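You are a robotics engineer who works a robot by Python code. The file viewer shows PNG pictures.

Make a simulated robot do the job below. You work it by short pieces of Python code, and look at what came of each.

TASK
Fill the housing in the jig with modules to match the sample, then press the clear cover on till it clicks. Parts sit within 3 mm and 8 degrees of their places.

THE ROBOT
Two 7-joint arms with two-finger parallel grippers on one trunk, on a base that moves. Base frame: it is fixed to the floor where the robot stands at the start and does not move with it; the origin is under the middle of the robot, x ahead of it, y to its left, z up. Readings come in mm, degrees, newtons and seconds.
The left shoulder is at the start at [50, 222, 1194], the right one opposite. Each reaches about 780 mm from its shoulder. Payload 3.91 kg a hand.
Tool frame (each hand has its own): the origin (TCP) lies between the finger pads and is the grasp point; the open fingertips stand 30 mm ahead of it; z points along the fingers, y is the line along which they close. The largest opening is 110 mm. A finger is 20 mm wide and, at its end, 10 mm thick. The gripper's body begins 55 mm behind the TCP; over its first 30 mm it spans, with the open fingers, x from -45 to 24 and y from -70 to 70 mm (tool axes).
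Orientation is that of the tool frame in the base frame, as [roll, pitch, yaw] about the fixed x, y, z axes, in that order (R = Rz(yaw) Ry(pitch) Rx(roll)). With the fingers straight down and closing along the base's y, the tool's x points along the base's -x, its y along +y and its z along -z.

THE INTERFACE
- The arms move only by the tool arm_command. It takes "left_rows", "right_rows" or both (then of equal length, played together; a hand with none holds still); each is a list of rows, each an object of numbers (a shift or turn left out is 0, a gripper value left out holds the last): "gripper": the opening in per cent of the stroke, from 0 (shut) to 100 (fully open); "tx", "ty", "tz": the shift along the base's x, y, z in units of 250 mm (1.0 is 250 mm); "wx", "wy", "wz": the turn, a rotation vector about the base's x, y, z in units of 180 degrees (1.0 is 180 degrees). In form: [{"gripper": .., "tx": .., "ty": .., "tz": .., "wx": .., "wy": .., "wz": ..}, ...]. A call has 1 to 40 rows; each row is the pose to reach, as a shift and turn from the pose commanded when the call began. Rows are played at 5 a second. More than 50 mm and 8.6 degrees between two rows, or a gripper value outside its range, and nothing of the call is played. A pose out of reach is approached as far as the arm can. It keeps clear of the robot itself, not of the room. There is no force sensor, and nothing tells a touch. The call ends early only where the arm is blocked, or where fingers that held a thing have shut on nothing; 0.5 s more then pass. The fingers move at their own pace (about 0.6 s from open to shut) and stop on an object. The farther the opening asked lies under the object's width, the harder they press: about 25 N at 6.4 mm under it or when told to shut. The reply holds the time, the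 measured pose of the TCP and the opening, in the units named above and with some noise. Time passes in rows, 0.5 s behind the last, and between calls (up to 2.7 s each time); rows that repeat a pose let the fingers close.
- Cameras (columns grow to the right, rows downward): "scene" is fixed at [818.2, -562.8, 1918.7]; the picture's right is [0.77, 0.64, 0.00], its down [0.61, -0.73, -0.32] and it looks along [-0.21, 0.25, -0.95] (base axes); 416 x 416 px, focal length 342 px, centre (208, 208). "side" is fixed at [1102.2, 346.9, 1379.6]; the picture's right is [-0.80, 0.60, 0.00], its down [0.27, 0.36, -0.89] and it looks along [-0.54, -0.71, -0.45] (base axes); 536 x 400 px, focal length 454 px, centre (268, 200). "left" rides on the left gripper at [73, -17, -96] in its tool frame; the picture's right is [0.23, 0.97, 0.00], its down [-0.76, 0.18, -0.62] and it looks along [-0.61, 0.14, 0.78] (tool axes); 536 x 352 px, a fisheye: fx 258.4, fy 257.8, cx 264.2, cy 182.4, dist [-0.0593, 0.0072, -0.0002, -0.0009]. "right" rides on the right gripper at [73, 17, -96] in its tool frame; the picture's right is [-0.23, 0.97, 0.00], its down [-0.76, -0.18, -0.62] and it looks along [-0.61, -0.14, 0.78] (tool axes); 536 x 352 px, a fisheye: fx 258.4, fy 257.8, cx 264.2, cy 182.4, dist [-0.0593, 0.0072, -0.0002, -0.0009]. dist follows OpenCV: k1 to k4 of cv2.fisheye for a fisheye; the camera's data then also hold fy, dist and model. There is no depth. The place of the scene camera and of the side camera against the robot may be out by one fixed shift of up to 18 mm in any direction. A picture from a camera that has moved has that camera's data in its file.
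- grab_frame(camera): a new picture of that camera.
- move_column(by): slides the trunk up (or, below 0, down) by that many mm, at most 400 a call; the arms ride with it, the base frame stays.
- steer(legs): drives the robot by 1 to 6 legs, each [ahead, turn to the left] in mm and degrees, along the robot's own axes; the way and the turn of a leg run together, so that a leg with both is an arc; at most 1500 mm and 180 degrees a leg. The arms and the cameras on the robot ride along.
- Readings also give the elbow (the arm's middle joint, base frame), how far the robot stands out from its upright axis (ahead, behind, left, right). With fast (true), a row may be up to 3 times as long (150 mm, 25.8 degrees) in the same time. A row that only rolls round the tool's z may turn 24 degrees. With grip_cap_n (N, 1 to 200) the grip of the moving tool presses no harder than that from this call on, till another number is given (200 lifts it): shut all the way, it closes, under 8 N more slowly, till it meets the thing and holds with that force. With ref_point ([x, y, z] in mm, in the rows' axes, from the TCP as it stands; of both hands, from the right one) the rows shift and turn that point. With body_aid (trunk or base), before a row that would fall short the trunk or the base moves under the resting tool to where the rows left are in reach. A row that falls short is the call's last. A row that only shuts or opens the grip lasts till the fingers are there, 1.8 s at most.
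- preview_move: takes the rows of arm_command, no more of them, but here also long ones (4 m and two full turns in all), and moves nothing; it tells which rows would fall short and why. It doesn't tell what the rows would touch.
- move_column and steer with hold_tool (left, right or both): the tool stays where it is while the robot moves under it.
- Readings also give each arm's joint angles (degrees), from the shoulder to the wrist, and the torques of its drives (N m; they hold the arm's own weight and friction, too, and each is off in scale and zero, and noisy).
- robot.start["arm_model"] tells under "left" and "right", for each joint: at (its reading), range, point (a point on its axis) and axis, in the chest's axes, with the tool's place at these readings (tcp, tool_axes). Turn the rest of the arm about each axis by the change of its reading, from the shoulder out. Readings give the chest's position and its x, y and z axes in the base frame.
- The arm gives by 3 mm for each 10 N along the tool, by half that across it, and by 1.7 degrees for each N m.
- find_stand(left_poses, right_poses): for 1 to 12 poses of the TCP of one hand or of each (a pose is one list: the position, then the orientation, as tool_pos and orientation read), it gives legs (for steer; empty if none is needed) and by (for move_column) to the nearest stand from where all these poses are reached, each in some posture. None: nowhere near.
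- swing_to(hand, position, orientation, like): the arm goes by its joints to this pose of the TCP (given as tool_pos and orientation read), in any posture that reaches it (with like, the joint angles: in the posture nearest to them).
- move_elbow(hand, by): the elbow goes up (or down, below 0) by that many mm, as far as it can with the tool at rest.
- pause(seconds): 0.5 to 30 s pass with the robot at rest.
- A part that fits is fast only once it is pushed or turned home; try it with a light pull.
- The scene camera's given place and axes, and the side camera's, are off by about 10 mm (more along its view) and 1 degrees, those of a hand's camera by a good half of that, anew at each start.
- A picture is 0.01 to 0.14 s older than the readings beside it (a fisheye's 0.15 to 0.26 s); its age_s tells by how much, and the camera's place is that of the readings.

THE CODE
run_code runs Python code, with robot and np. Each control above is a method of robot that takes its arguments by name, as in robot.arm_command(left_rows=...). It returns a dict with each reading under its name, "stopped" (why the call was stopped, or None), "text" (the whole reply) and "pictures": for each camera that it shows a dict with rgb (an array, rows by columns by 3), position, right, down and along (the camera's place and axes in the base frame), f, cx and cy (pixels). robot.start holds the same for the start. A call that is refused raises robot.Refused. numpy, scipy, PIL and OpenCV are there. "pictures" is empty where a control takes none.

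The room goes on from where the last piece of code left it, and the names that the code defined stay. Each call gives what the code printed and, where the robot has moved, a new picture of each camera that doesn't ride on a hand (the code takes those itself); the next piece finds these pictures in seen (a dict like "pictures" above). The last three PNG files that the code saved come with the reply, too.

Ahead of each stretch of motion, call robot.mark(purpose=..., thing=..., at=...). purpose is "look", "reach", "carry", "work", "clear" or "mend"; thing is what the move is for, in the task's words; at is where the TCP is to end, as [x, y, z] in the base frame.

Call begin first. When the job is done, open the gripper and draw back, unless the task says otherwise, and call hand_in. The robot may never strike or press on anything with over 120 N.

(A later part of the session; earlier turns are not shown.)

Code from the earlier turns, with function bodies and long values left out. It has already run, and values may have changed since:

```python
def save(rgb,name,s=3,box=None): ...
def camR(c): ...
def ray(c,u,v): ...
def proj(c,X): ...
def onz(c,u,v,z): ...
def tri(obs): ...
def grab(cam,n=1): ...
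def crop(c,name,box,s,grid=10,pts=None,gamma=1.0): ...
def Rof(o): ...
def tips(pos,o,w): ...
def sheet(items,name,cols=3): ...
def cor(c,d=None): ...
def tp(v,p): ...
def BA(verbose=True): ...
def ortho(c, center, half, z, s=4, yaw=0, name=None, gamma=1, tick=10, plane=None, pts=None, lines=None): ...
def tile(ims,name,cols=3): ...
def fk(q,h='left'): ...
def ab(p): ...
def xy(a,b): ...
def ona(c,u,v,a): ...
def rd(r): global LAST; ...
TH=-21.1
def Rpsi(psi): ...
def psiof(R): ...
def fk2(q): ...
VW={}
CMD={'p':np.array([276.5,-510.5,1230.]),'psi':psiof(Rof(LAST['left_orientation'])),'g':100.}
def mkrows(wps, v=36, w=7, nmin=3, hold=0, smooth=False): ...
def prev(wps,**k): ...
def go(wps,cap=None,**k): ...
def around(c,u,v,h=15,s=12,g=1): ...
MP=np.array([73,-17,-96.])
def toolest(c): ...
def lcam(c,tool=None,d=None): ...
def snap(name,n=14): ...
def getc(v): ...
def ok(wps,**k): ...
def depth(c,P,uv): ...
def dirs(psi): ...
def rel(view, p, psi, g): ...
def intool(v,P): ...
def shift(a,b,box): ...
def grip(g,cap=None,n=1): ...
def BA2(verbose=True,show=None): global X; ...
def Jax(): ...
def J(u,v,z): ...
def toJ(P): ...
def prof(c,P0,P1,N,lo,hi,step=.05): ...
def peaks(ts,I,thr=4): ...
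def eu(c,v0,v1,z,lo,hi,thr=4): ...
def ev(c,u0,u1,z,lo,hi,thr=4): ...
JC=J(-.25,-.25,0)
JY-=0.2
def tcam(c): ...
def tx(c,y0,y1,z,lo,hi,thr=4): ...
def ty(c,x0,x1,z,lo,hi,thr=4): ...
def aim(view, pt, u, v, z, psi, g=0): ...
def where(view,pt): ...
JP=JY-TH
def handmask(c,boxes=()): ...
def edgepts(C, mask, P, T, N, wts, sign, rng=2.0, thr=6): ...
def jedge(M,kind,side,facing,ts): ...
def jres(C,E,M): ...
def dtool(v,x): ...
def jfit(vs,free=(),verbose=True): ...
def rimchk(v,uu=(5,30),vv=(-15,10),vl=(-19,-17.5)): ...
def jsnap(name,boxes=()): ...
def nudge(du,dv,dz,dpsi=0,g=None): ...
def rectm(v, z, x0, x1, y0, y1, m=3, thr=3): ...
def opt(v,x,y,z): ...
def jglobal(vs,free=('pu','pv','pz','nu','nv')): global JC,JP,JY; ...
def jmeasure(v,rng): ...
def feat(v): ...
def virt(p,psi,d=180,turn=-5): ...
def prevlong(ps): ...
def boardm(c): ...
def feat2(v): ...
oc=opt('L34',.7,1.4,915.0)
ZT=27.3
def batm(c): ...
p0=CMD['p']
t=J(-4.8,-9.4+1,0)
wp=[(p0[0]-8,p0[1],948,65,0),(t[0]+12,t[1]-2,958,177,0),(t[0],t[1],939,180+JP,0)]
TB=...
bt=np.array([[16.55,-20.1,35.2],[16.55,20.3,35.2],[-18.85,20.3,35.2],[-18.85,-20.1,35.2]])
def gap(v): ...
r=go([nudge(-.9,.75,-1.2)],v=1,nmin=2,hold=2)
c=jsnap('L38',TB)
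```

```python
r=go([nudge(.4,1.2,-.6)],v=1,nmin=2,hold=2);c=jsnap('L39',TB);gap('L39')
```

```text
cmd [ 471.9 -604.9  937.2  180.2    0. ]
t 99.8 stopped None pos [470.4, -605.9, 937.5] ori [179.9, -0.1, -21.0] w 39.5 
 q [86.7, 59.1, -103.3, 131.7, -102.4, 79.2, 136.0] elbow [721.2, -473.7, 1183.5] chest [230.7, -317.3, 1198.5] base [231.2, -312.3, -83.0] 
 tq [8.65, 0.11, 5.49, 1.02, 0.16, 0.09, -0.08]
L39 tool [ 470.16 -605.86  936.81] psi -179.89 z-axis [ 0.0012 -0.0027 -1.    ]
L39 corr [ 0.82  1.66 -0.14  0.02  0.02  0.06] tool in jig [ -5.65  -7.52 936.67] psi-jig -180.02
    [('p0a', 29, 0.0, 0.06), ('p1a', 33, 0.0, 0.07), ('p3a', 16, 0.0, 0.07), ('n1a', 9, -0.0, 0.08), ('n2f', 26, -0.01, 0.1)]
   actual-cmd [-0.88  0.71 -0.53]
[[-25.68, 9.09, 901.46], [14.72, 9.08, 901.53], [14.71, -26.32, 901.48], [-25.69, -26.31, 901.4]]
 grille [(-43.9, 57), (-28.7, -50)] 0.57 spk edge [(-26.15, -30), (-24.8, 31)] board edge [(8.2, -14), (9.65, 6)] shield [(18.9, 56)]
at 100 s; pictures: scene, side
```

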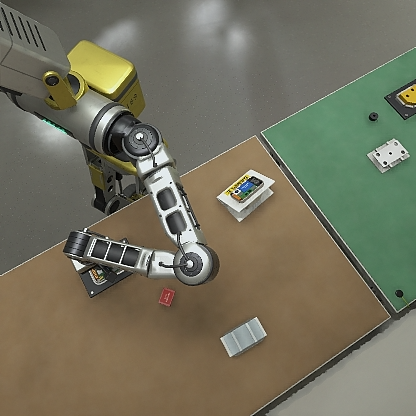

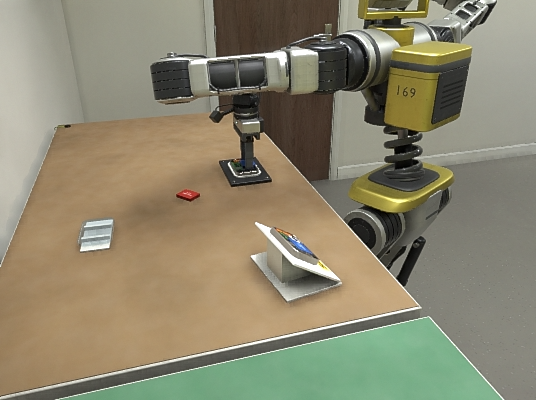

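```python
for v in ['L6','L7','L8','L9','L13','L14','L15','L16','L20','L21','L22','L27','L28','L29','L30','L31','L32','L37','L38','L39']:
    if v in('L8','L14','L16','L21'): jfit([v],verbose=False)
    c=VW[v];r=c['rd'];p,R=fk2(r['left_joint angles']);A=np.array(r['chest axes']).T;t=toJ(c['tool'][0])
    print(v,'vis',t.round(1),'fk',(toJ(A@p+r['chest position'])-t).round(1),'read',(toJ(r['left_tool_pos'])-t).round(1),'cam',(toJ(c['position']-c['tool0'][1]@MP)-t).round(1),'cmd',(toJ(r['cmd'][:3])-t).round(1),c['age_s'])
```

```text
L6 vis [-37.4  -2.  944.8] fk [-0.4 -1.1  0.8] read [ 0.1 -0.6 -0.8] cam [-0.3  1.   0.9] cmd [1.3 1.8 1.2] 0.227
L7 vis [-34.4   0.2 937.6] fk [ 0.3 -0.2  1.3] read [-0.2  0.1  0.2] cam [0.2 0.2 0.4] cmd [ 0.4  1.3 -0.2] 0.23
L8 vis [-35.4   0.7 932.3] fk [-0.3  0.1  0.6] read [ 1.  -0.2  0.6] cam [-1.   1.4  0.7] cmd [ 0.3  0.7 -1.2] 0.235
L9 vis [-36.8   0.4 932. ] fk [-1.   0.   0.5] read [-0.4 -0.9  0.1] cam [-0.6  0.9 -0.5] cmd [0.8 0.7 0. ] 0.24
L13 vis [ 40.3   0.5 940.4] fk [-0.6 -0.1  0.3] read [ 0.4 -0.6 -0.8] cam [ 0.9 -0.1 -0.1] cmd [ 0.6 -0.6 -1.4] 0.242
L14 vis [ 40.3  -2.3 932.3] fk [-1.1  0.4  0. ] read [ 0.5 -0.4 -0.7] cam [ 0.5 -0.3  0.9] cmd [ 1.3  0.6 -0.8] 0.247
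L15 vis [ 41.5  -1.4 932.4] fk [-0.5  0.1  0.3] read [ 0.8  0.2 -0.3] cam [ 1.  -0.7 -0.4] cmd [ 1.   0.7 -0.3] 0.25
L16 vis [ 41.6  -1.5 932.2] fk [-0.7  0.   0.5] read [ 0.6  0.3 -0.2] cam [ 0.8 -0.7 -0.3] cmd [ 0.9  0.8 -0.2] 0.253
L20 vis [ 26.  -16.9 939.5] fk [-0.8 -0.7  0.1] read [ 0.8 -0.5 -0.5] cam [-0.8 -0.6 -0.1] cmd [ 1.  -0.1 -0.5] 0.245
L21 vis [ 26.5 -18.3 933.2] fk [-1.4  0.6  0.2] read [0.8 1.5 0.7] cam [-0.2  0.   0.7] cmd [ 1.1  0.6 -0.2] 0.25
L22 vis [ 26.4 -18.2 933.3] fk [-1.2  0.4  0.1] read [0.8 1.5 0.6] cam [-0.2  0.1  0.7] cmd [ 1.2  0.5 -0.3] 0.252
L27 vis [  6.   17.9 939.5] fk [ 1.6  0.3 -2.7] read [-0.   0.8 -1.6] cam [-0.6  1.  -1.3] cmd [ 0.4  0.9 -0.5] 0.255
L28 vis [  7.3  18.6 936.3] fk [ 1.2  0.2 -0.9] read [0.4 0.5 0.1] cam [-0.8  1.4  0.1] cmd [-0.7 -0.1 -0.6] 0.226
L29 vis [  6.7  17.6 935.2] fk [ 1.   0.1 -0.8] read [-0.5 -0.3  0.5] cam [-1.1  1.4  0.5] cmd [-1.1 -0.1  0.5] 0.229
L30 vis [  5.5  17.3 934.3] fk [ 1.1  0.8 -0.9] read [-0.4 -0.1  0. ] cam [-0.7  1.2  1. ] cmd [-0.4  0.2 -0.8] 0.234
L31 vis [  5.5  18.4 932.1] fk [ 1.   0.1 -0.9] read [ 0.5 -0.3 -0.5] cam [-0.5  0.7  0.1] cmd [ 0.1 -0.6  0.1] 0.237
L32 vis [  5.8  18.4 932.3] fk [ 0.7  0.1 -1.2] read [ 0.3 -0.3 -0.6] cam [-0.7  0.6 -0.1] cmd [-0.2 -0.6 -0.1] 0.24
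L37 vis [ -4.2  -8.7 937.7] fk [ 2.   0.3 -0.8] read [-0.2 -1.  -0.1] cam [-0.6 -0.5  0.4] cmd [-0.6  0.3  1.3] 0.253
L38 vis [ -5.5  -9.3 937.4] fk [ 1.8  0.1 -0.7] read [-0.3  1.1  0. ] cam [-0.5 -0.6 -0. ] cmd [-0.2  1.6  0.4] 0.257
L39 vis [ -5.6  -7.5 936.7] fk [ 2.7 -0.  -0.7] read [1.8 0.1 0.8] cam [ 1.  -0.6  0.3] cmd [0.3 1.1 0.5] 0.228
at 100 s; pictures: none, as the robot has not moved
```

```python
r=go([nudge(-.25,-.45,-1.2),nudge(-.25,-.45,-3.7)],v=1,nmin=2,hold=2);c=jsnap('L40',TB);gap('L40');batm(c)
ortho(lcam(c),JC,(65,45),899.5,12,JY,'a.png',gamma=.7,tick=5)
```

```text
cmd [ 471.5 -604.5  933.5  180.2    0. ]
t 101.5 stopped None pos [470.5, -602.9, 933.5] ori [179.9, -0.1, -21.0] w 39.5 
 q [86.2, 59.1, -103.6, 131.7, -103.0, 78.9, 136.2] elbow [722.1, -473.6, 1182.8] chest [230.7, -317.3, 1198.5] base [231.2, -312.3, -83.0] 
 tq [8.79, 0.45, 5.23, 1.49, 0.22, 0.09, -0.12]
L40 tool [ 470.19 -603.8   933.09] psi -179.87 z-axis [ 0.0014 -0.0021 -1.    ]
L40 corr [0.09 0.02 0.33 0.01 0.01 0.02] tool in jig [ -5.8   -8.34 933.42] psi-jig -180.03
    [('p0a', 30, 0.0, 0.04), ('p1a', 33, 0.0, 0.08), ('p3a', 16, 0.0, 0.05), ('n2f', 26, -0.0, 0.11)]
   actual-cmd [-1.25  0.74 -0.08]
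[[-25.84, 8.28, 898.23], [14.56, 8.26, 898.28], [14.54, -27.14, 898.22], [-25.86, -27.12, 898.16]]
 grille [(-44.1, 53), (-31.35, -16), (-28.7, -56)] 0.53 spk edge [(-26.15, -33), (-24.85, 33)] board edge [(8.4, -10), (9.7, 7)] shield [(18.85, 60)]
 far [(-19.75, 18), (-18.1, -11)] [(-19.75, 13), (-18.15, -13)] near [(16.55, -15), (19.75, -11), (20.95, 7)] [(16.55, -14), (19.7, -9), (20.95, 9)] sides [(-22.5, -32), (-20.45, 27)] [(20.2, -14), (22.5, 55)] text shift [-0.47 -0.  ]
at 102 s; pictures: scene, side, a.png
```

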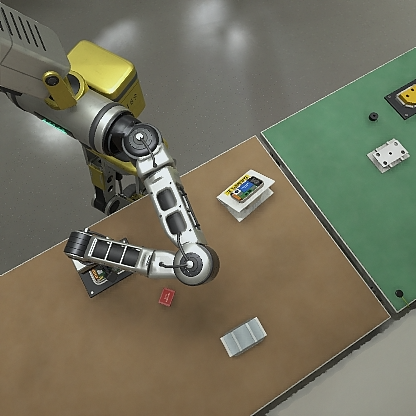

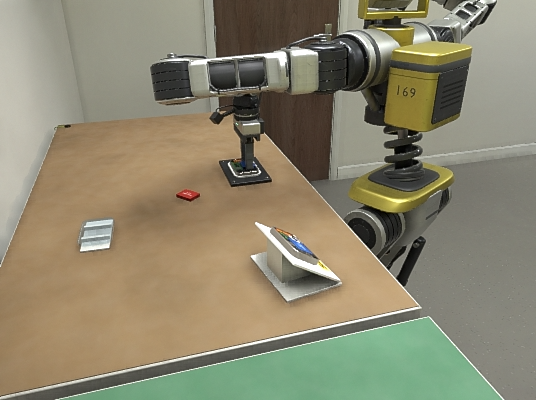

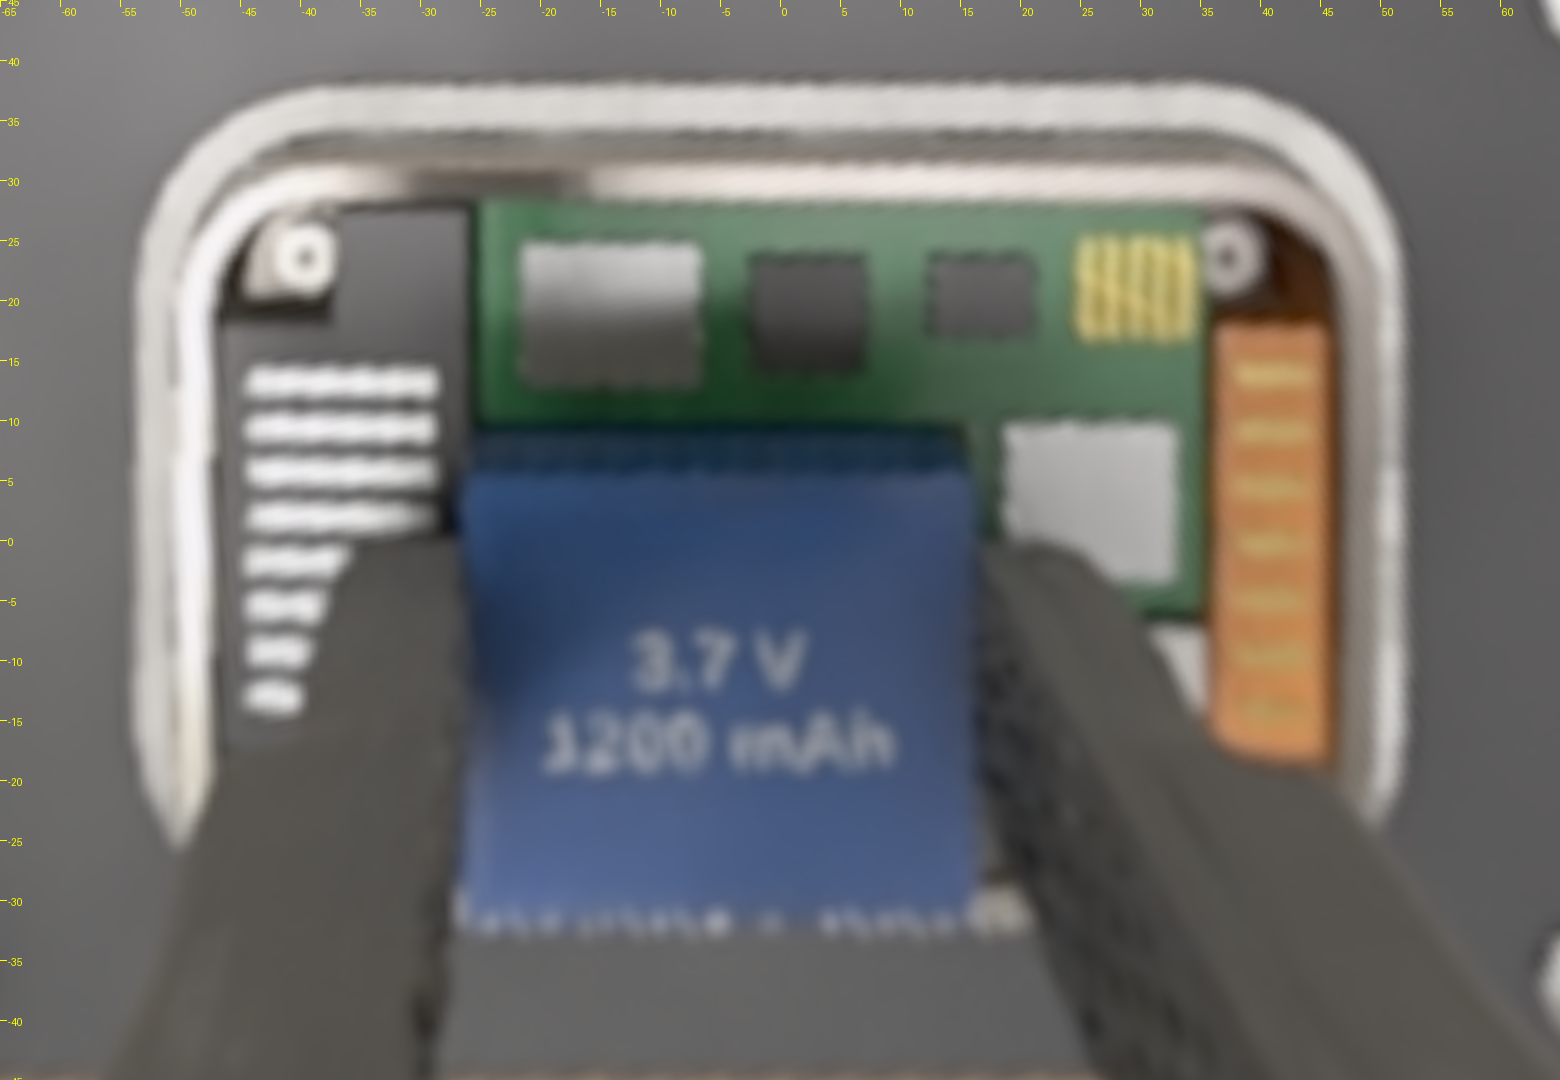

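```python
robot.mark(purpose='clear',thing='blue battery module',at=[470,-604,933])
r=grip(44,n=2);c=jsnap('L41',TB);C=lcam(c)
print('bat v',ev(C,-22,-8,899.6,-31,-24),ev(C,0,12,899.6,-31,-24),ev(C,-22,-8,899.6,5,11),ev(C,0,12,899.6,5,11),'u',eu(C,1,7,899.6,-28,-22),eu(C,1,7,899.6,12,17.5),eu(C,-25,-17,899.6,-28,-22),eu(C,-25,-17,899.6,12,17.5))
ortho(C,JC,(65,45),899.6,12,JY,'a.png',gamma=.7,tick=5)
S41=grab('scene',24);S41['name']='scene';D41=grab('side',24);D41['name']='side'
tile([ortho(cor(cc),(909,-524),(75,50),893,7,TH-2,tick=10,gamma=1.2) for cc in(S41,D41)]+[crop(D41,None,(68,208,128,258),14,grid=5)],'b.png',2)
crop(VW['L35'],'c.png',(290,150,420,250),10,grid=5)
```

```text
t 102.5 stopped None pos [470.5, -602.8, 933.4] ori [179.9, -0.1, -21.0] w 48.8 
 q [86.2, 59.1, -103.6, 131.7, -103.0, 78.9, 136.2] elbow [722.1, -473.6, 1182.8] chest [230.7, -317.2, 1198.5] base [231.2, -312.3, -83.0] 
 tq [8.94, 0.44, 5.3, 1.39, 0.15, 0.05, -0.1]
L41 tool [ 470.19 -603.73  933.06] psi -179.87 z-axis [ 0.0013 -0.002  -1.    ]
L41 corr [ 0.09 -0.02  0.35  0.    0.02  0.01] tool in jig [ -5.82  -8.34 933.41] psi-jig -180.04
    [('p0a', 27, 0.0, 0.06), ('p1a', 32, 0.01, 0.08), ('p3a', 19, 0.0, 0.07), ('n2f', 26, -0.0, 0.12)]
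   actual-cmd [-1.25  0.77 -0.09]
bat v [(-28.6, -46), (-26.65, 24), (-24.55, -4)] [(-28.65, -29), (-26.8, 16)] [(8.4, -25), (9.9, 15)] [(8.2, -31), (9.85, 16)] u [(-25.65, 16)] [(14.6, -26), (15.95, 15)] [(-25.65, 26), (-23.7, -7)] [(13.8, -11), (15.35, 47)]
at 103 s; pictures: scene, side, a.png, c.png
```

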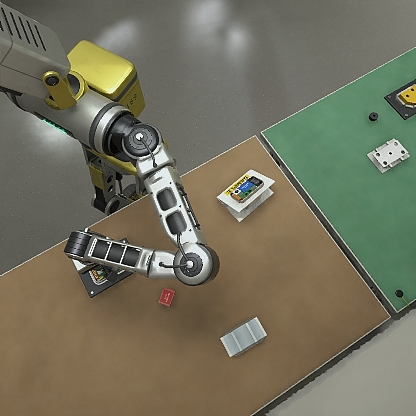

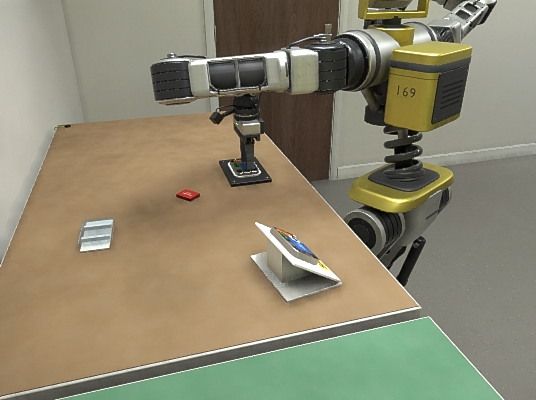

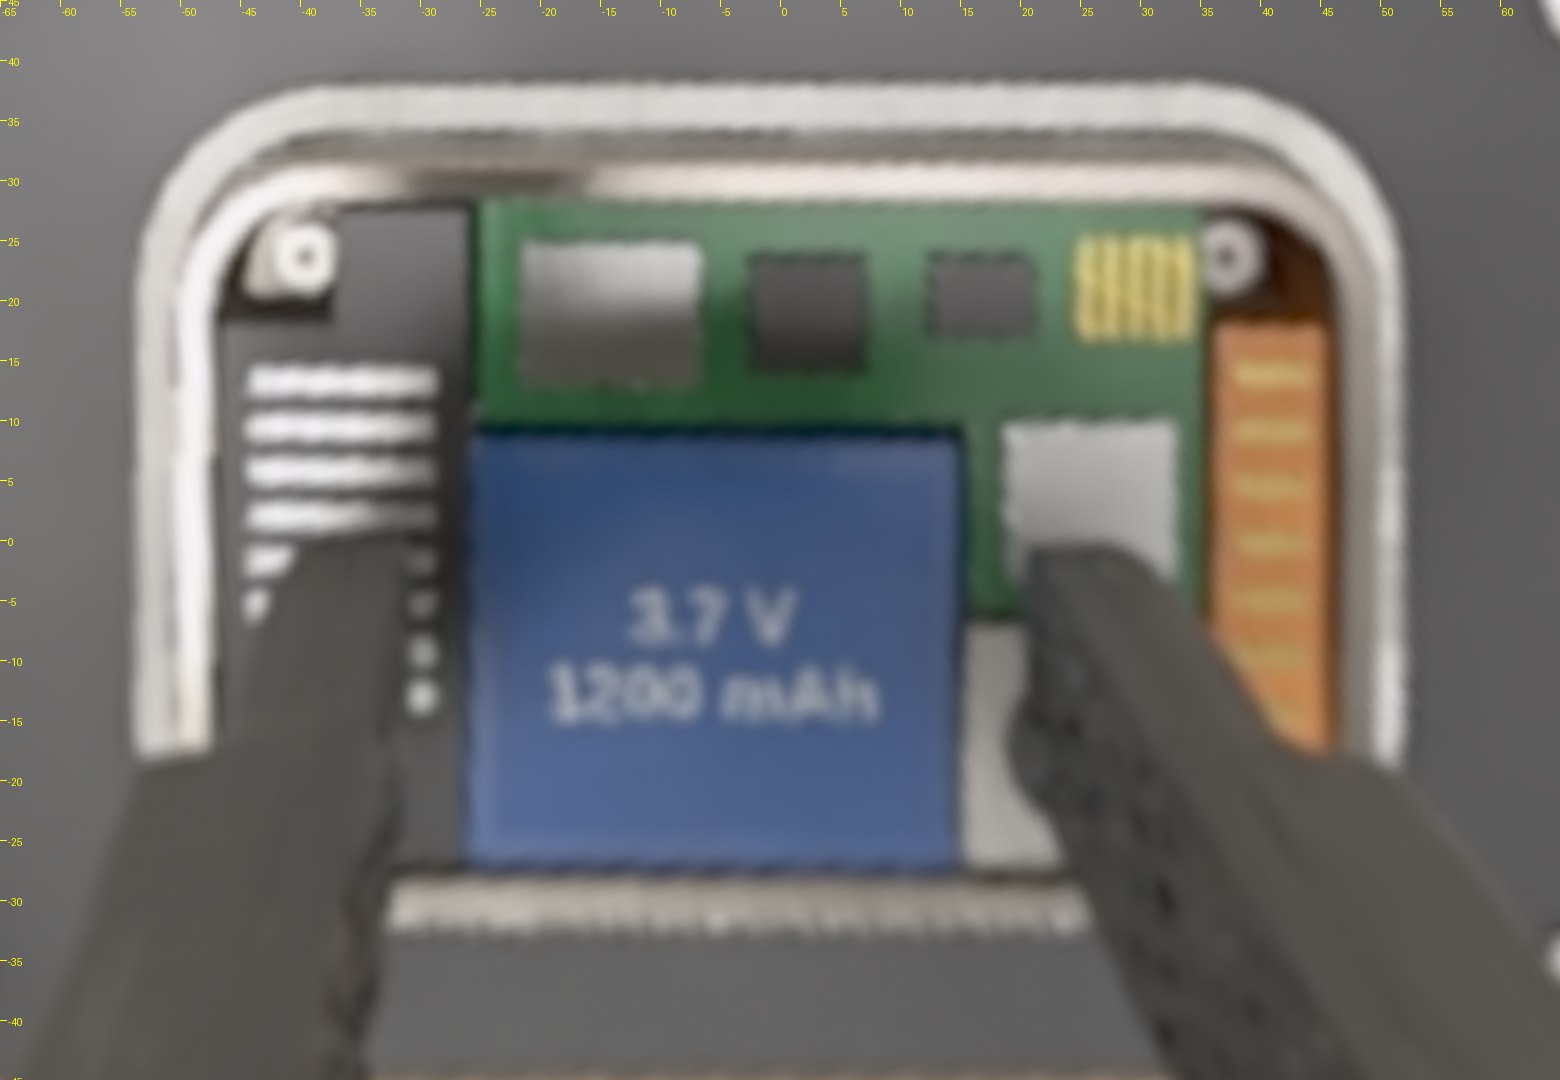

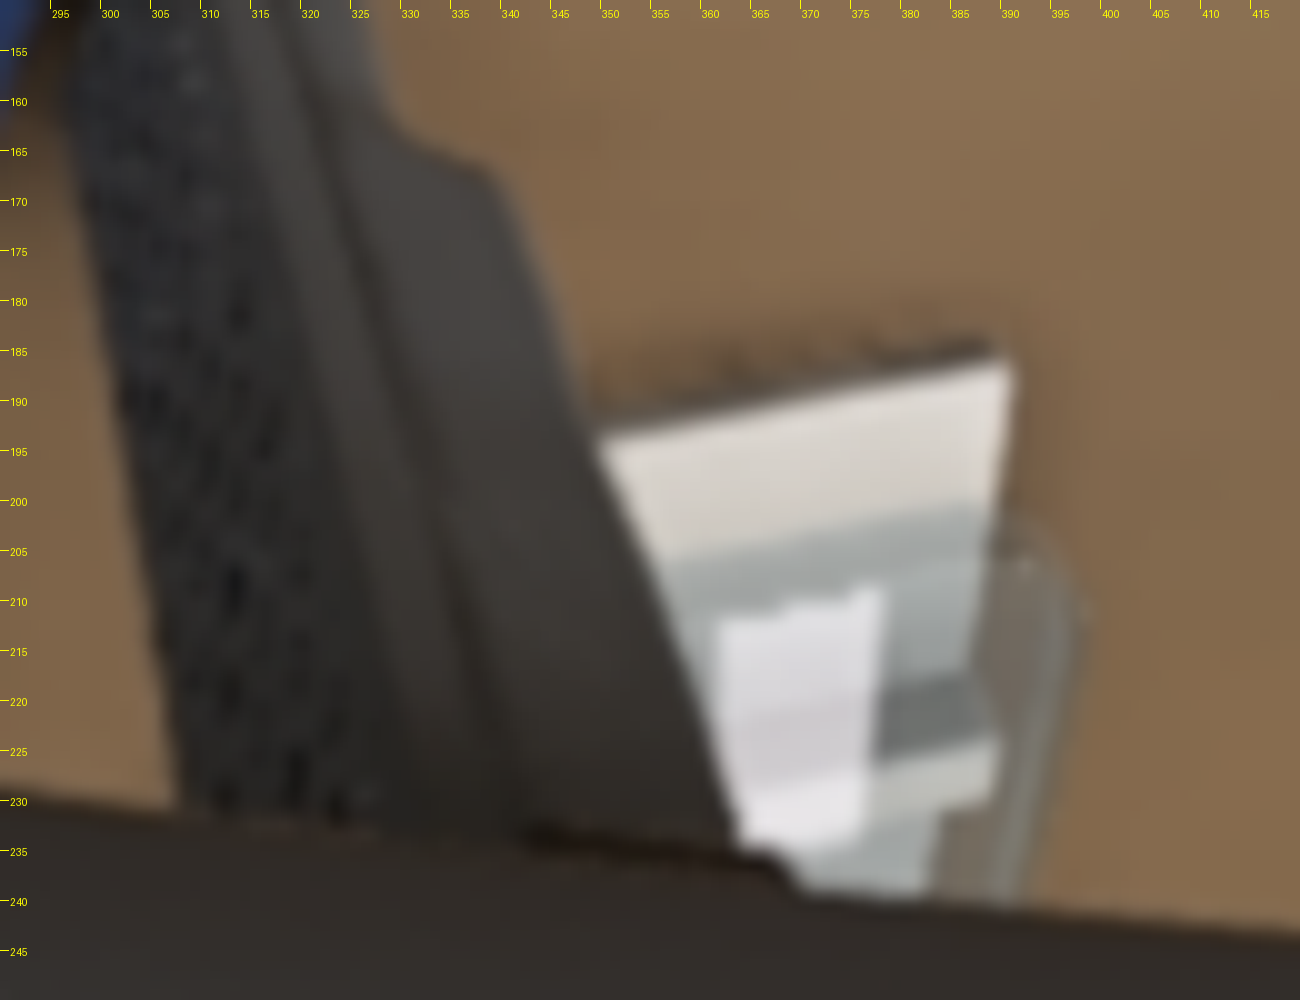

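View /workdir/runs/start0/b.png

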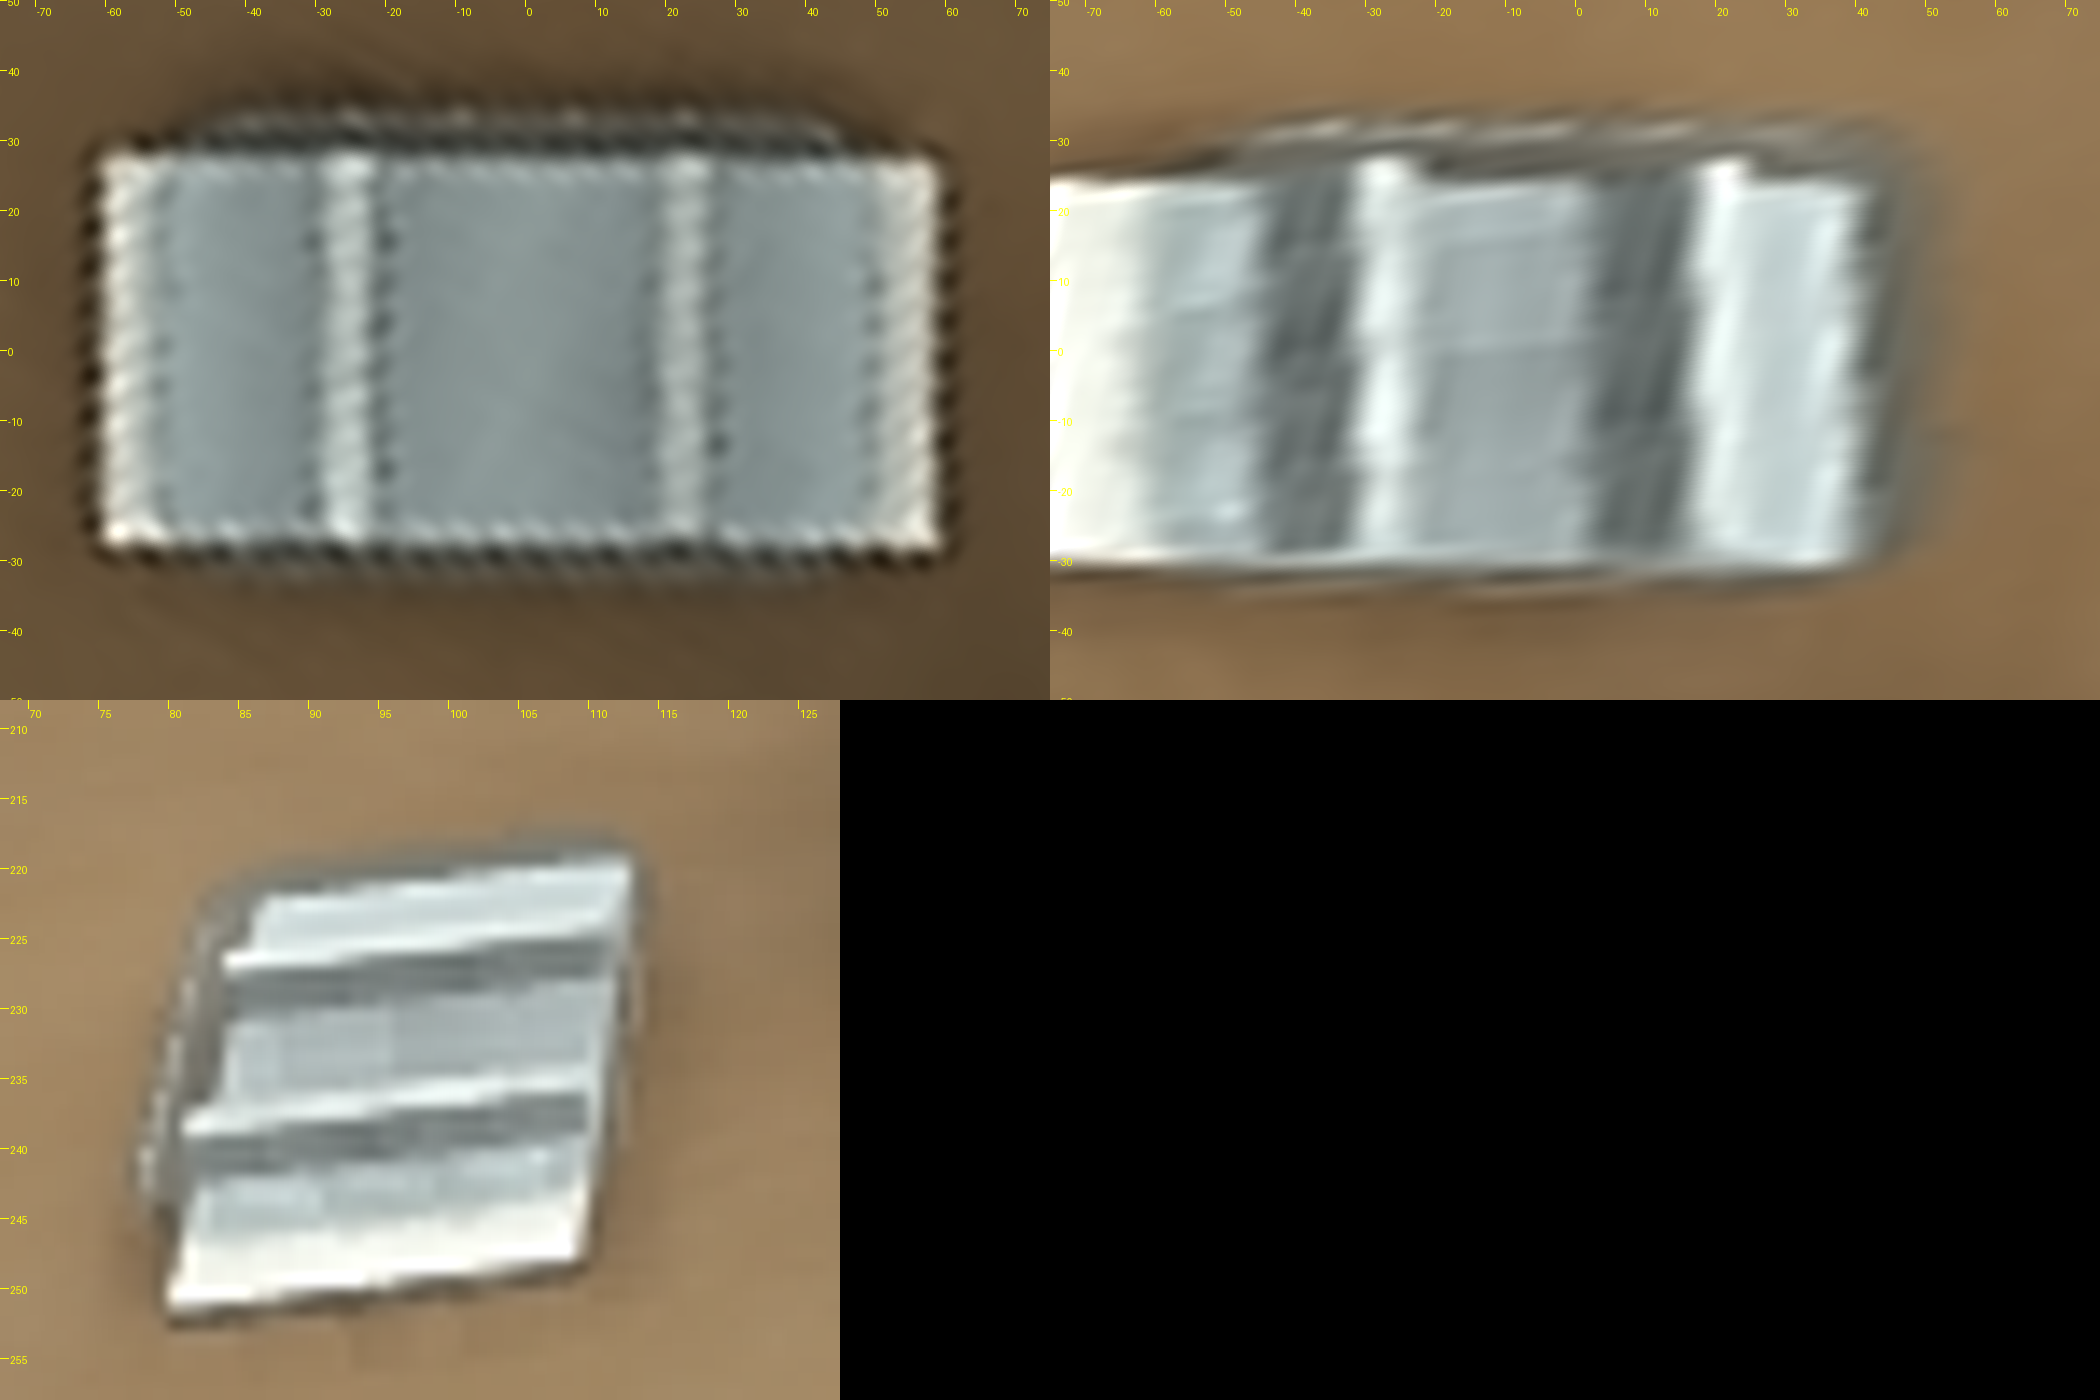

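```python
p0=CMD['p']
wp=[(p0[0]+5,p0[1],966,178,46),(900,-526,965,91,78),(910.5,-523.5,950,88,80)]
if ok(wp,w=8):
    robot.mark(purpose='reach',thing='clear cover',at=[910,-523,920])
    r=go(wp,w=8,hold=2);c=snap('L42',20);save(np.clip(c['rgb'],0,255),'a.png',3)
    p,R=c['tool'];ortho(lcam(c),p,(50,70),894,10,TH+psiof(R),'b.png',tick=5,gamma=.9)
```

```text
17 rows: every row is in reach
cmd [ 910.5 -523.5  950.    88.    80. ]
t 106.4 stopped None pos [907.4, -523.2, 948.8] ori [-180.0, 0.1, -113.1] w 87.6 
 q [90.0, 96.8, -101.6, 74.7, -87.0, 78.9, -52.6] elbow [750.8, -283.4, 1193.2] chest [230.6, -317.2, 1197.9] base [231.2, -312.3, -83.0] 
 tq [4.19, -0.19, 5.86, -0.54, 0.24, -0.06, -0.11]
L42 tool [ 907.9  -523.09  949.27] psi 87.94 z-axis [ 0.0006  0.0024 -1.    ]
at 106 s; pictures: scene, side, a.png, b.png
```

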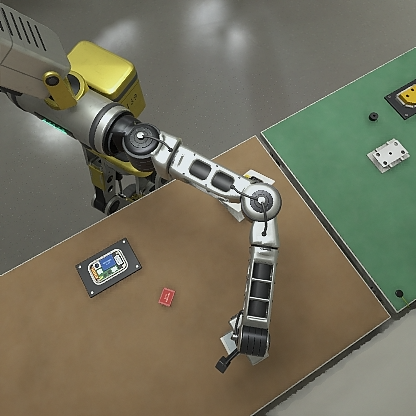

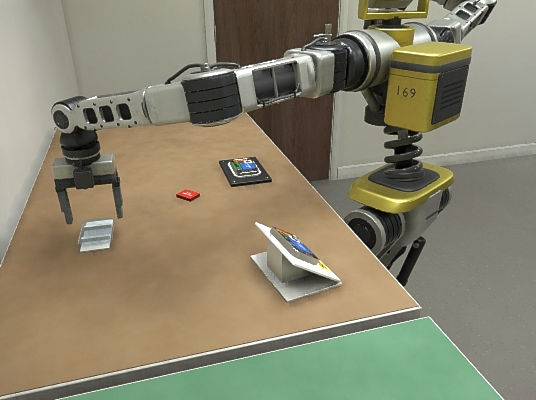

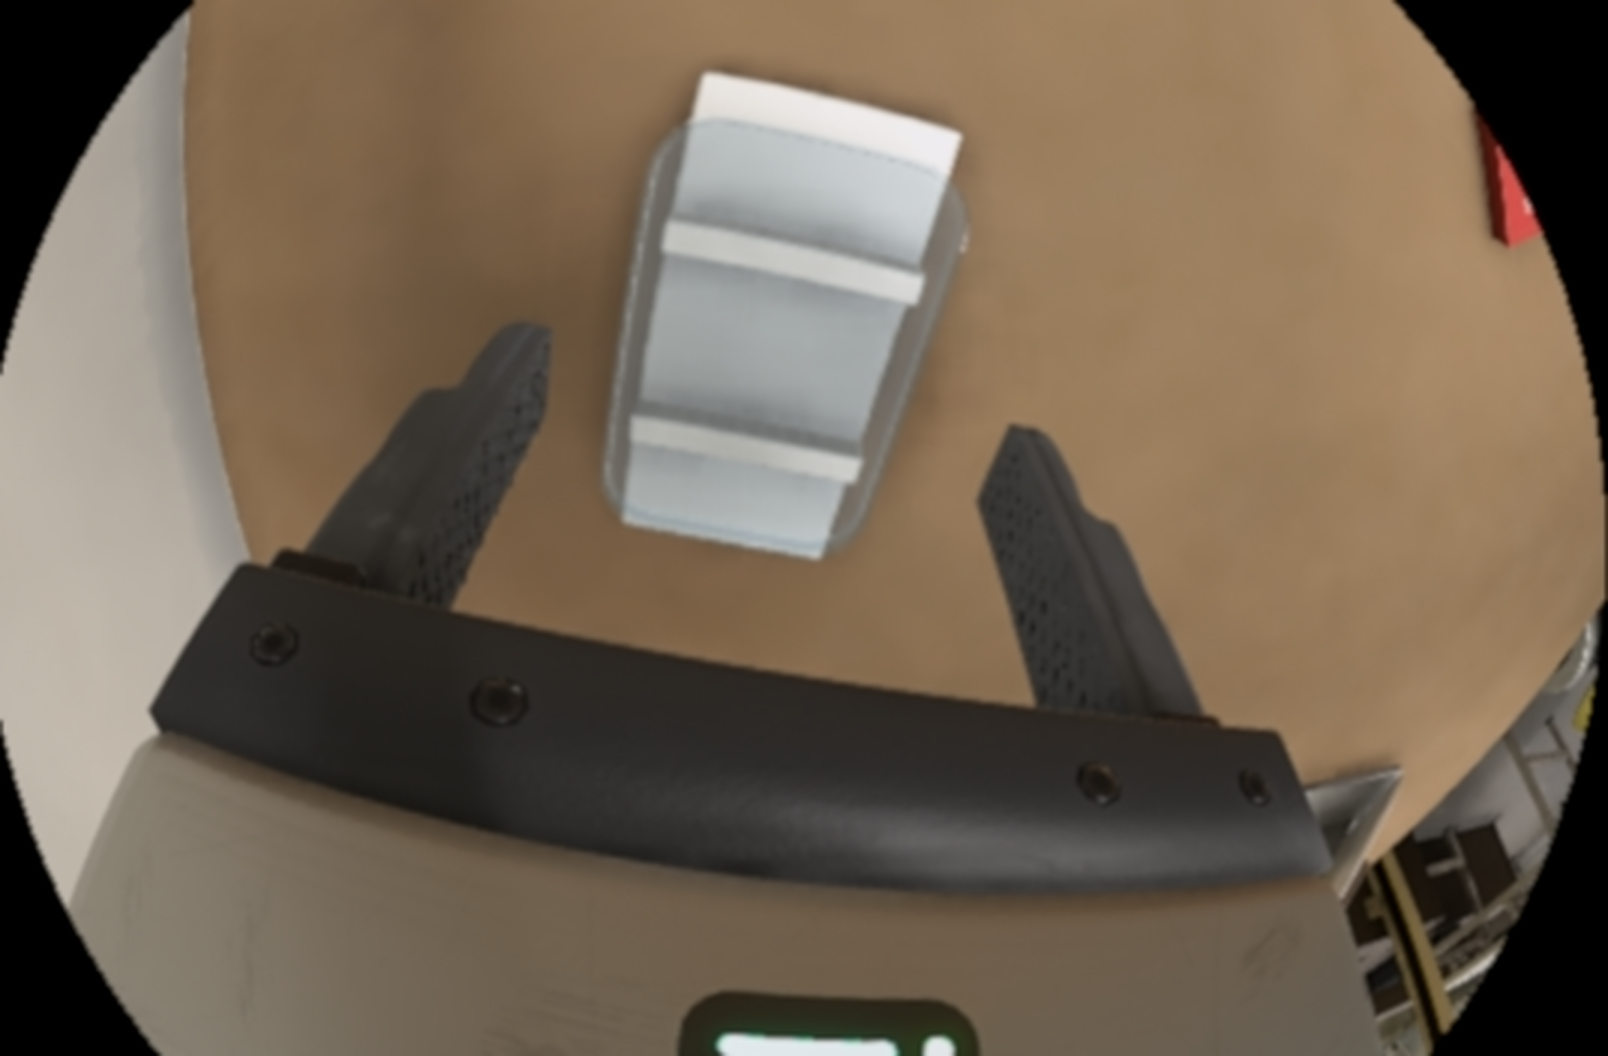

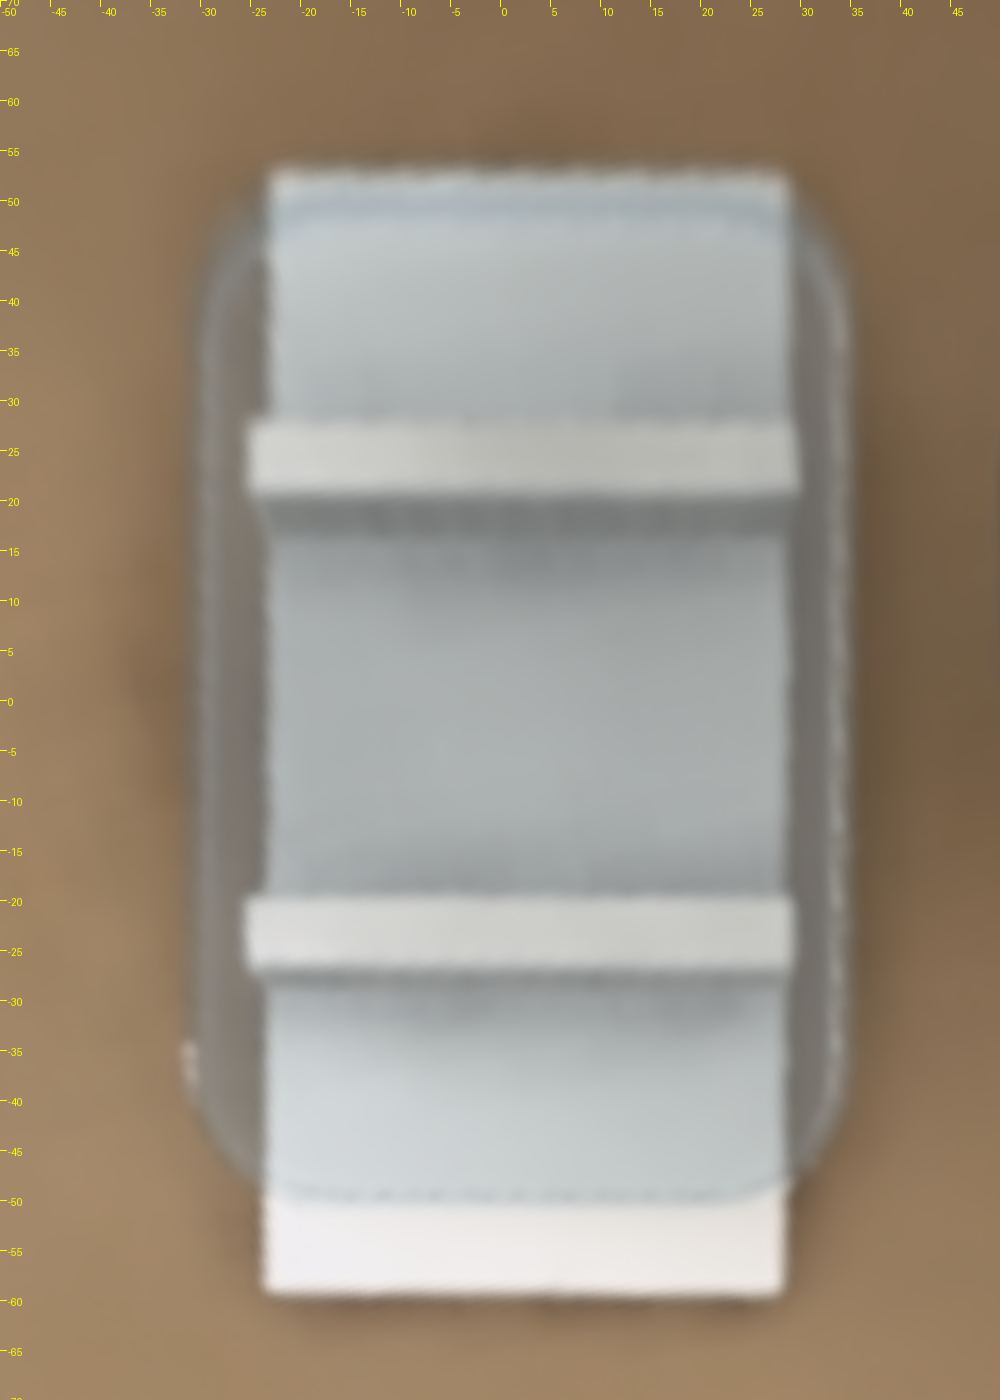

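```python
C=lcam(VW['L42']);C35=lcam(VW['L35']);Dc=cor(D41)
for (x,y),q in[((-25.4,-26.8),(389.8,223.3)),((-25.4,-19.6),(388.7,230.2)),((-23.7,-59.3),(391.3,185.8))]: print(tri([(C,*proj(C,opt('L42',x,y,894))),(C35,*q)]))
for (x,y),q in[((29.5,-26.9),(83.8,225.9)),((29.8,28),(80.8,239.2)),((29,53),(79.6,251.6)),((-23,53.3),(109.3,247.8))]: print(tri([(C,*proj(C,opt('L42',x,y,894))),(Dc,*q)]))
def oy(v,x0,x1,z,lo,hi,thr=2): f,r_=dirs(psiof(VW[v]['tool'][1]));return peaks(*prof(lcam(VW[v]),opt(v,x0,0,z),opt(v,x1,0,z),f,lo,hi),thr)
def ox(v,y0,y1,z,lo,hi,thr=2): f,r_=dirs(psiof(VW[v]['tool'][1]));return peaks(*prof(lcam(VW[v]),opt(v,0,y0,z),opt(v,0,y1,z),r_,lo,hi),thr)
print(oy('L42',-14,18,894,-62,58,1.5));print(ox('L42',-17,0,894,-35,38,1.5));print(ox('L42',0,15,894,-35,38,1.5));print(ox('L42',-26,-21,894,-35,38,10))
f,r_=dirs(psiof(VW['L42']['tool'][1]));d=C['position']-opt('L42',0,0,894);print(d@r_,d@f,d[2]);d=C35['position']-opt('L42',0,0,894);print(d@r_,d@f,d[2])
print('L35',peaks(*prof(C35,opt('L42',-19,0,894),opt('L42',-13,0,894),f,-75,-15),1.5))
D42=grab('side',24);D42['name']='side';S42=grab('scene',24);S42['name']='scene'
tile([ortho(C35,opt('L42',-12,-40,0),35,894,10,TH+psiof(VW['L42']['tool'][1]),tick=5),crop(D42,None,(215,145,275,195),13,grid=5,gamma=.8)],'a.png',2)
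```

```text
(array([ 874.24007827, -537.48974605,  893.13195753]), [np.float64(0.33550615228528063), np.float64(0.3355061522853922)])
(array([ 877.31987991, -531.46775531,  894.65683564]), [np.float64(0.41226336062443864), np.float64(0.41226336062439595)])
(array([ 861.21441062, -566.7709727 ,  884.42275961]), [np.float64(0.28084908146720944), np.float64(0.28084908146719817)])
(array([ 924.74581506, -559.05197442,  892.37042311]), [np.float64(0.040859794935229045), np.float64(0.04085979493525073)])
(array([ 946.59489045, -508.09662094,  892.34122953]), [np.float64(0.29678096004594295), np.float64(0.2967809600459658)])
(array([ 959.54057305, -478.19986084,  883.26366888]), [np.float64(0.25277078908730743), np.float64(0.25277078908756306)])
(array([ 908.3715876 , -456.00394619,  883.31934859]), [np.float64(0.4046596709388967), np.float64(0.40465967093853195)])
[(-61.5, -6), (-59.4, 78), (-50.55, -18), (-48.9, 4), (-36.1, -4), (-32.75, -6), (-29.15, -9), (-26.75, 33), (-19.75, -28), (-17.6, 2), (-14.85, 2), (11.65, -4), (16.15, -9), (20.65, 28), (27.6, -8), (30.15, 1), (34.2, 2), (44.7, 1), (48.15, -6), (50.25, 3), (52.7, -34)]
[(-34.45, -2), (-30.0, 12), (-28.15, -6), (-25.45, -2), (-23.2, 36), (28.65, -32), (32.8, 17), (34.65, -26), (37.25, 1)]
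[(-30.0, 13), (-28.05, -7), (-25.4, -1), (-23.15, 32), (28.8, -30), (32.8, 15), (34.85, -23), (37.45, 1)]
[(-30.15, 10), (-25.35, 55), (29.3, -48), (32.7, 16), (34.6, -21)]
13.601737553240817 -70.57007385503606 153.5067619955496
40.565860545209034 -184.82585540894172 120.10641835800891
L35 [(-74.55, -2), (-70.55, -10), (-67.6, 54), (-64.4, -2), (-59.55, -1), (-54.95, -11), (-49.1, 4), (-46.35, -2), (-45.3, -2), (-42.45, -3), (-36.55, -13), (-27.05, 20), (-19.5, -6)]
at 106 s; pictures: a.png
```

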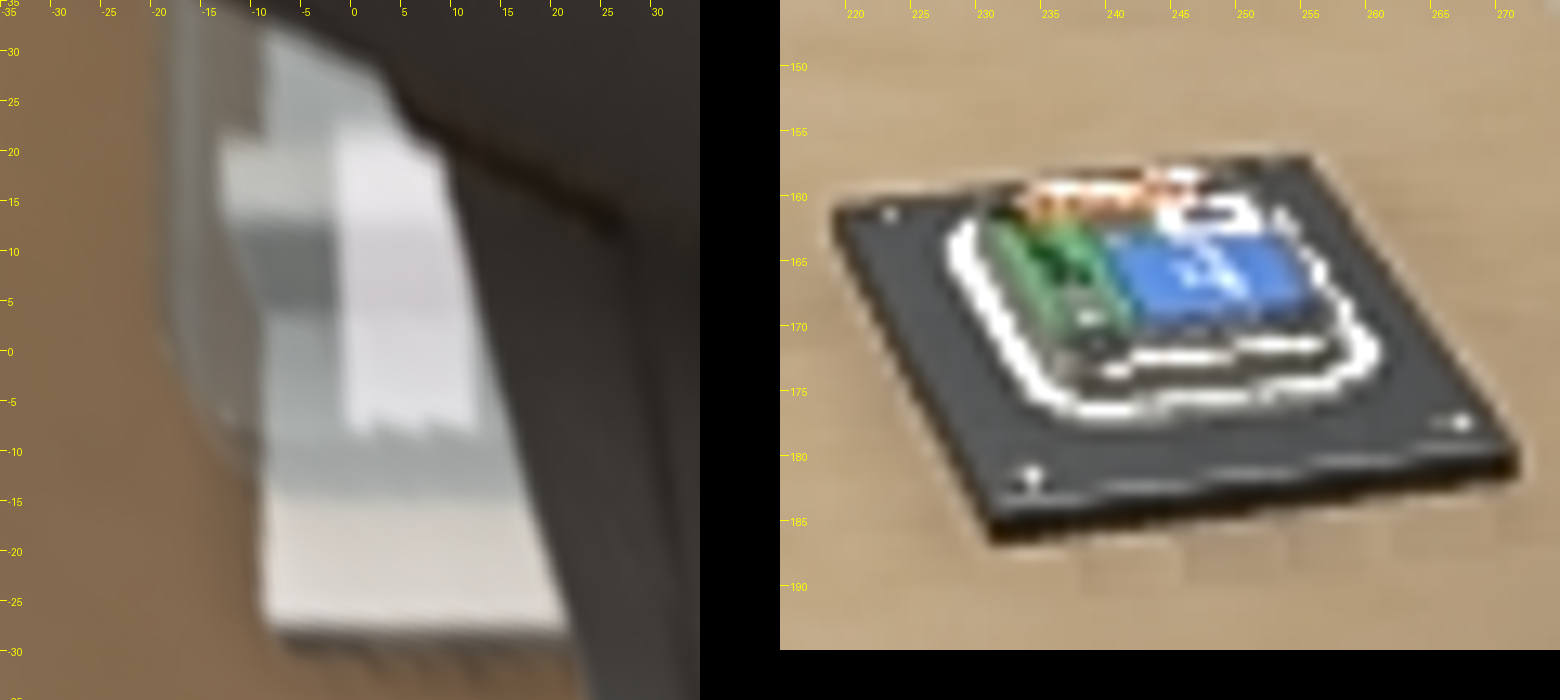

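```python
oc=opt('L42',1.8,1.4,917.3);print(oc)
r=go([(oc[0]+1.3,oc[1],917.5,87.6,70)],v=10,hold=2);c=snap('L43',20)
print(oy('L43',-14,14,894,-62,58,1.5));print(ox('L43',-38,-30,894,-36,36,1.5));print(ox('L43',-17,0,894,-36,36,1.5));print(ox('L43',30,38,894,-36,36,1.5))
f,r_=dirs(psiof(c['tool'][1]));d=lcam(c)['position']-opt('L43',0,0,894);print(d@r_,d@f,d[2])
p,R=c['tool'];ortho(lcam(c),p,(55,70),894,10,TH+psiof(R),'b.png',tick=5,gamma=.9)
D43=grab('side',16);D43['name']='side';crop(D43,'a.png',(62,200,132,258),14,grid=5)
```

```text
[ 910.10872862 -522.50892993  917.3       ]
cmd [ 911.4 -522.5  917.5   87.6   70. ]
t 108.1 stopped None pos [909.7, -521.9, 918.0] ori [-180.0, 0.2, -113.4] w 76.6 
 q [86.5, 94.8, -105.4, 72.4, -84.0, 72.2, -53.8] elbow [755.0, -294.9, 1192.0] chest [230.7, -317.2, 1197.9] base [231.2, -312.3, -83.0] 
 tq [5.1, 1.33, 6.07, -0.23, 0.1, 0.08, -0.12]
L43 tool [ 909.64 -522.71  917.  ] psi 87.65 z-axis [ 0.002  0.004 -1.   ]
[(-61.75, -5), (-60.1, 92), (-53.2, -3), (-51.05, -25), (-49.65, 7), (-33.2, -7), (-30.15, -9), (-27.45, 32), (-20.35, -32), (-18.5, 2), (-15.95, 2), (5.45, -2), (10.5, -4), (14.45, -8), (20.1, 27), (26.95, -5), (29.5, 1), (33.1, 2), (36.0, 1), (43.65, 1), (46.7, -5), (50.2, -26)]
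[(-31.95, 69), (-28.85, -34), (-26.1, -16), (-23.9, 47), (-18.15, -1), (27.25, -37), (29.05, 1), (31.6, 26), (33.0, -31), (35.6, 2)]
[(-35.6, -9), (-33.15, 24), (-31.15, 29), (-28.05, 9), (-25.9, 7), (-23.6, -9), (27.2, -27), (31.5, 25), (33.1, -32)]
[(-34.85, -2), (-32.7, 33), (-29.3, -5), (-25.05, -13), (-23.35, 17), (27.45, -32), (31.45, 15), (33.15, -22)]
13.544860316092997 -70.76950742073589 121.10790079612502
at 108 s; pictures: scene, side, b.png, a.png
```

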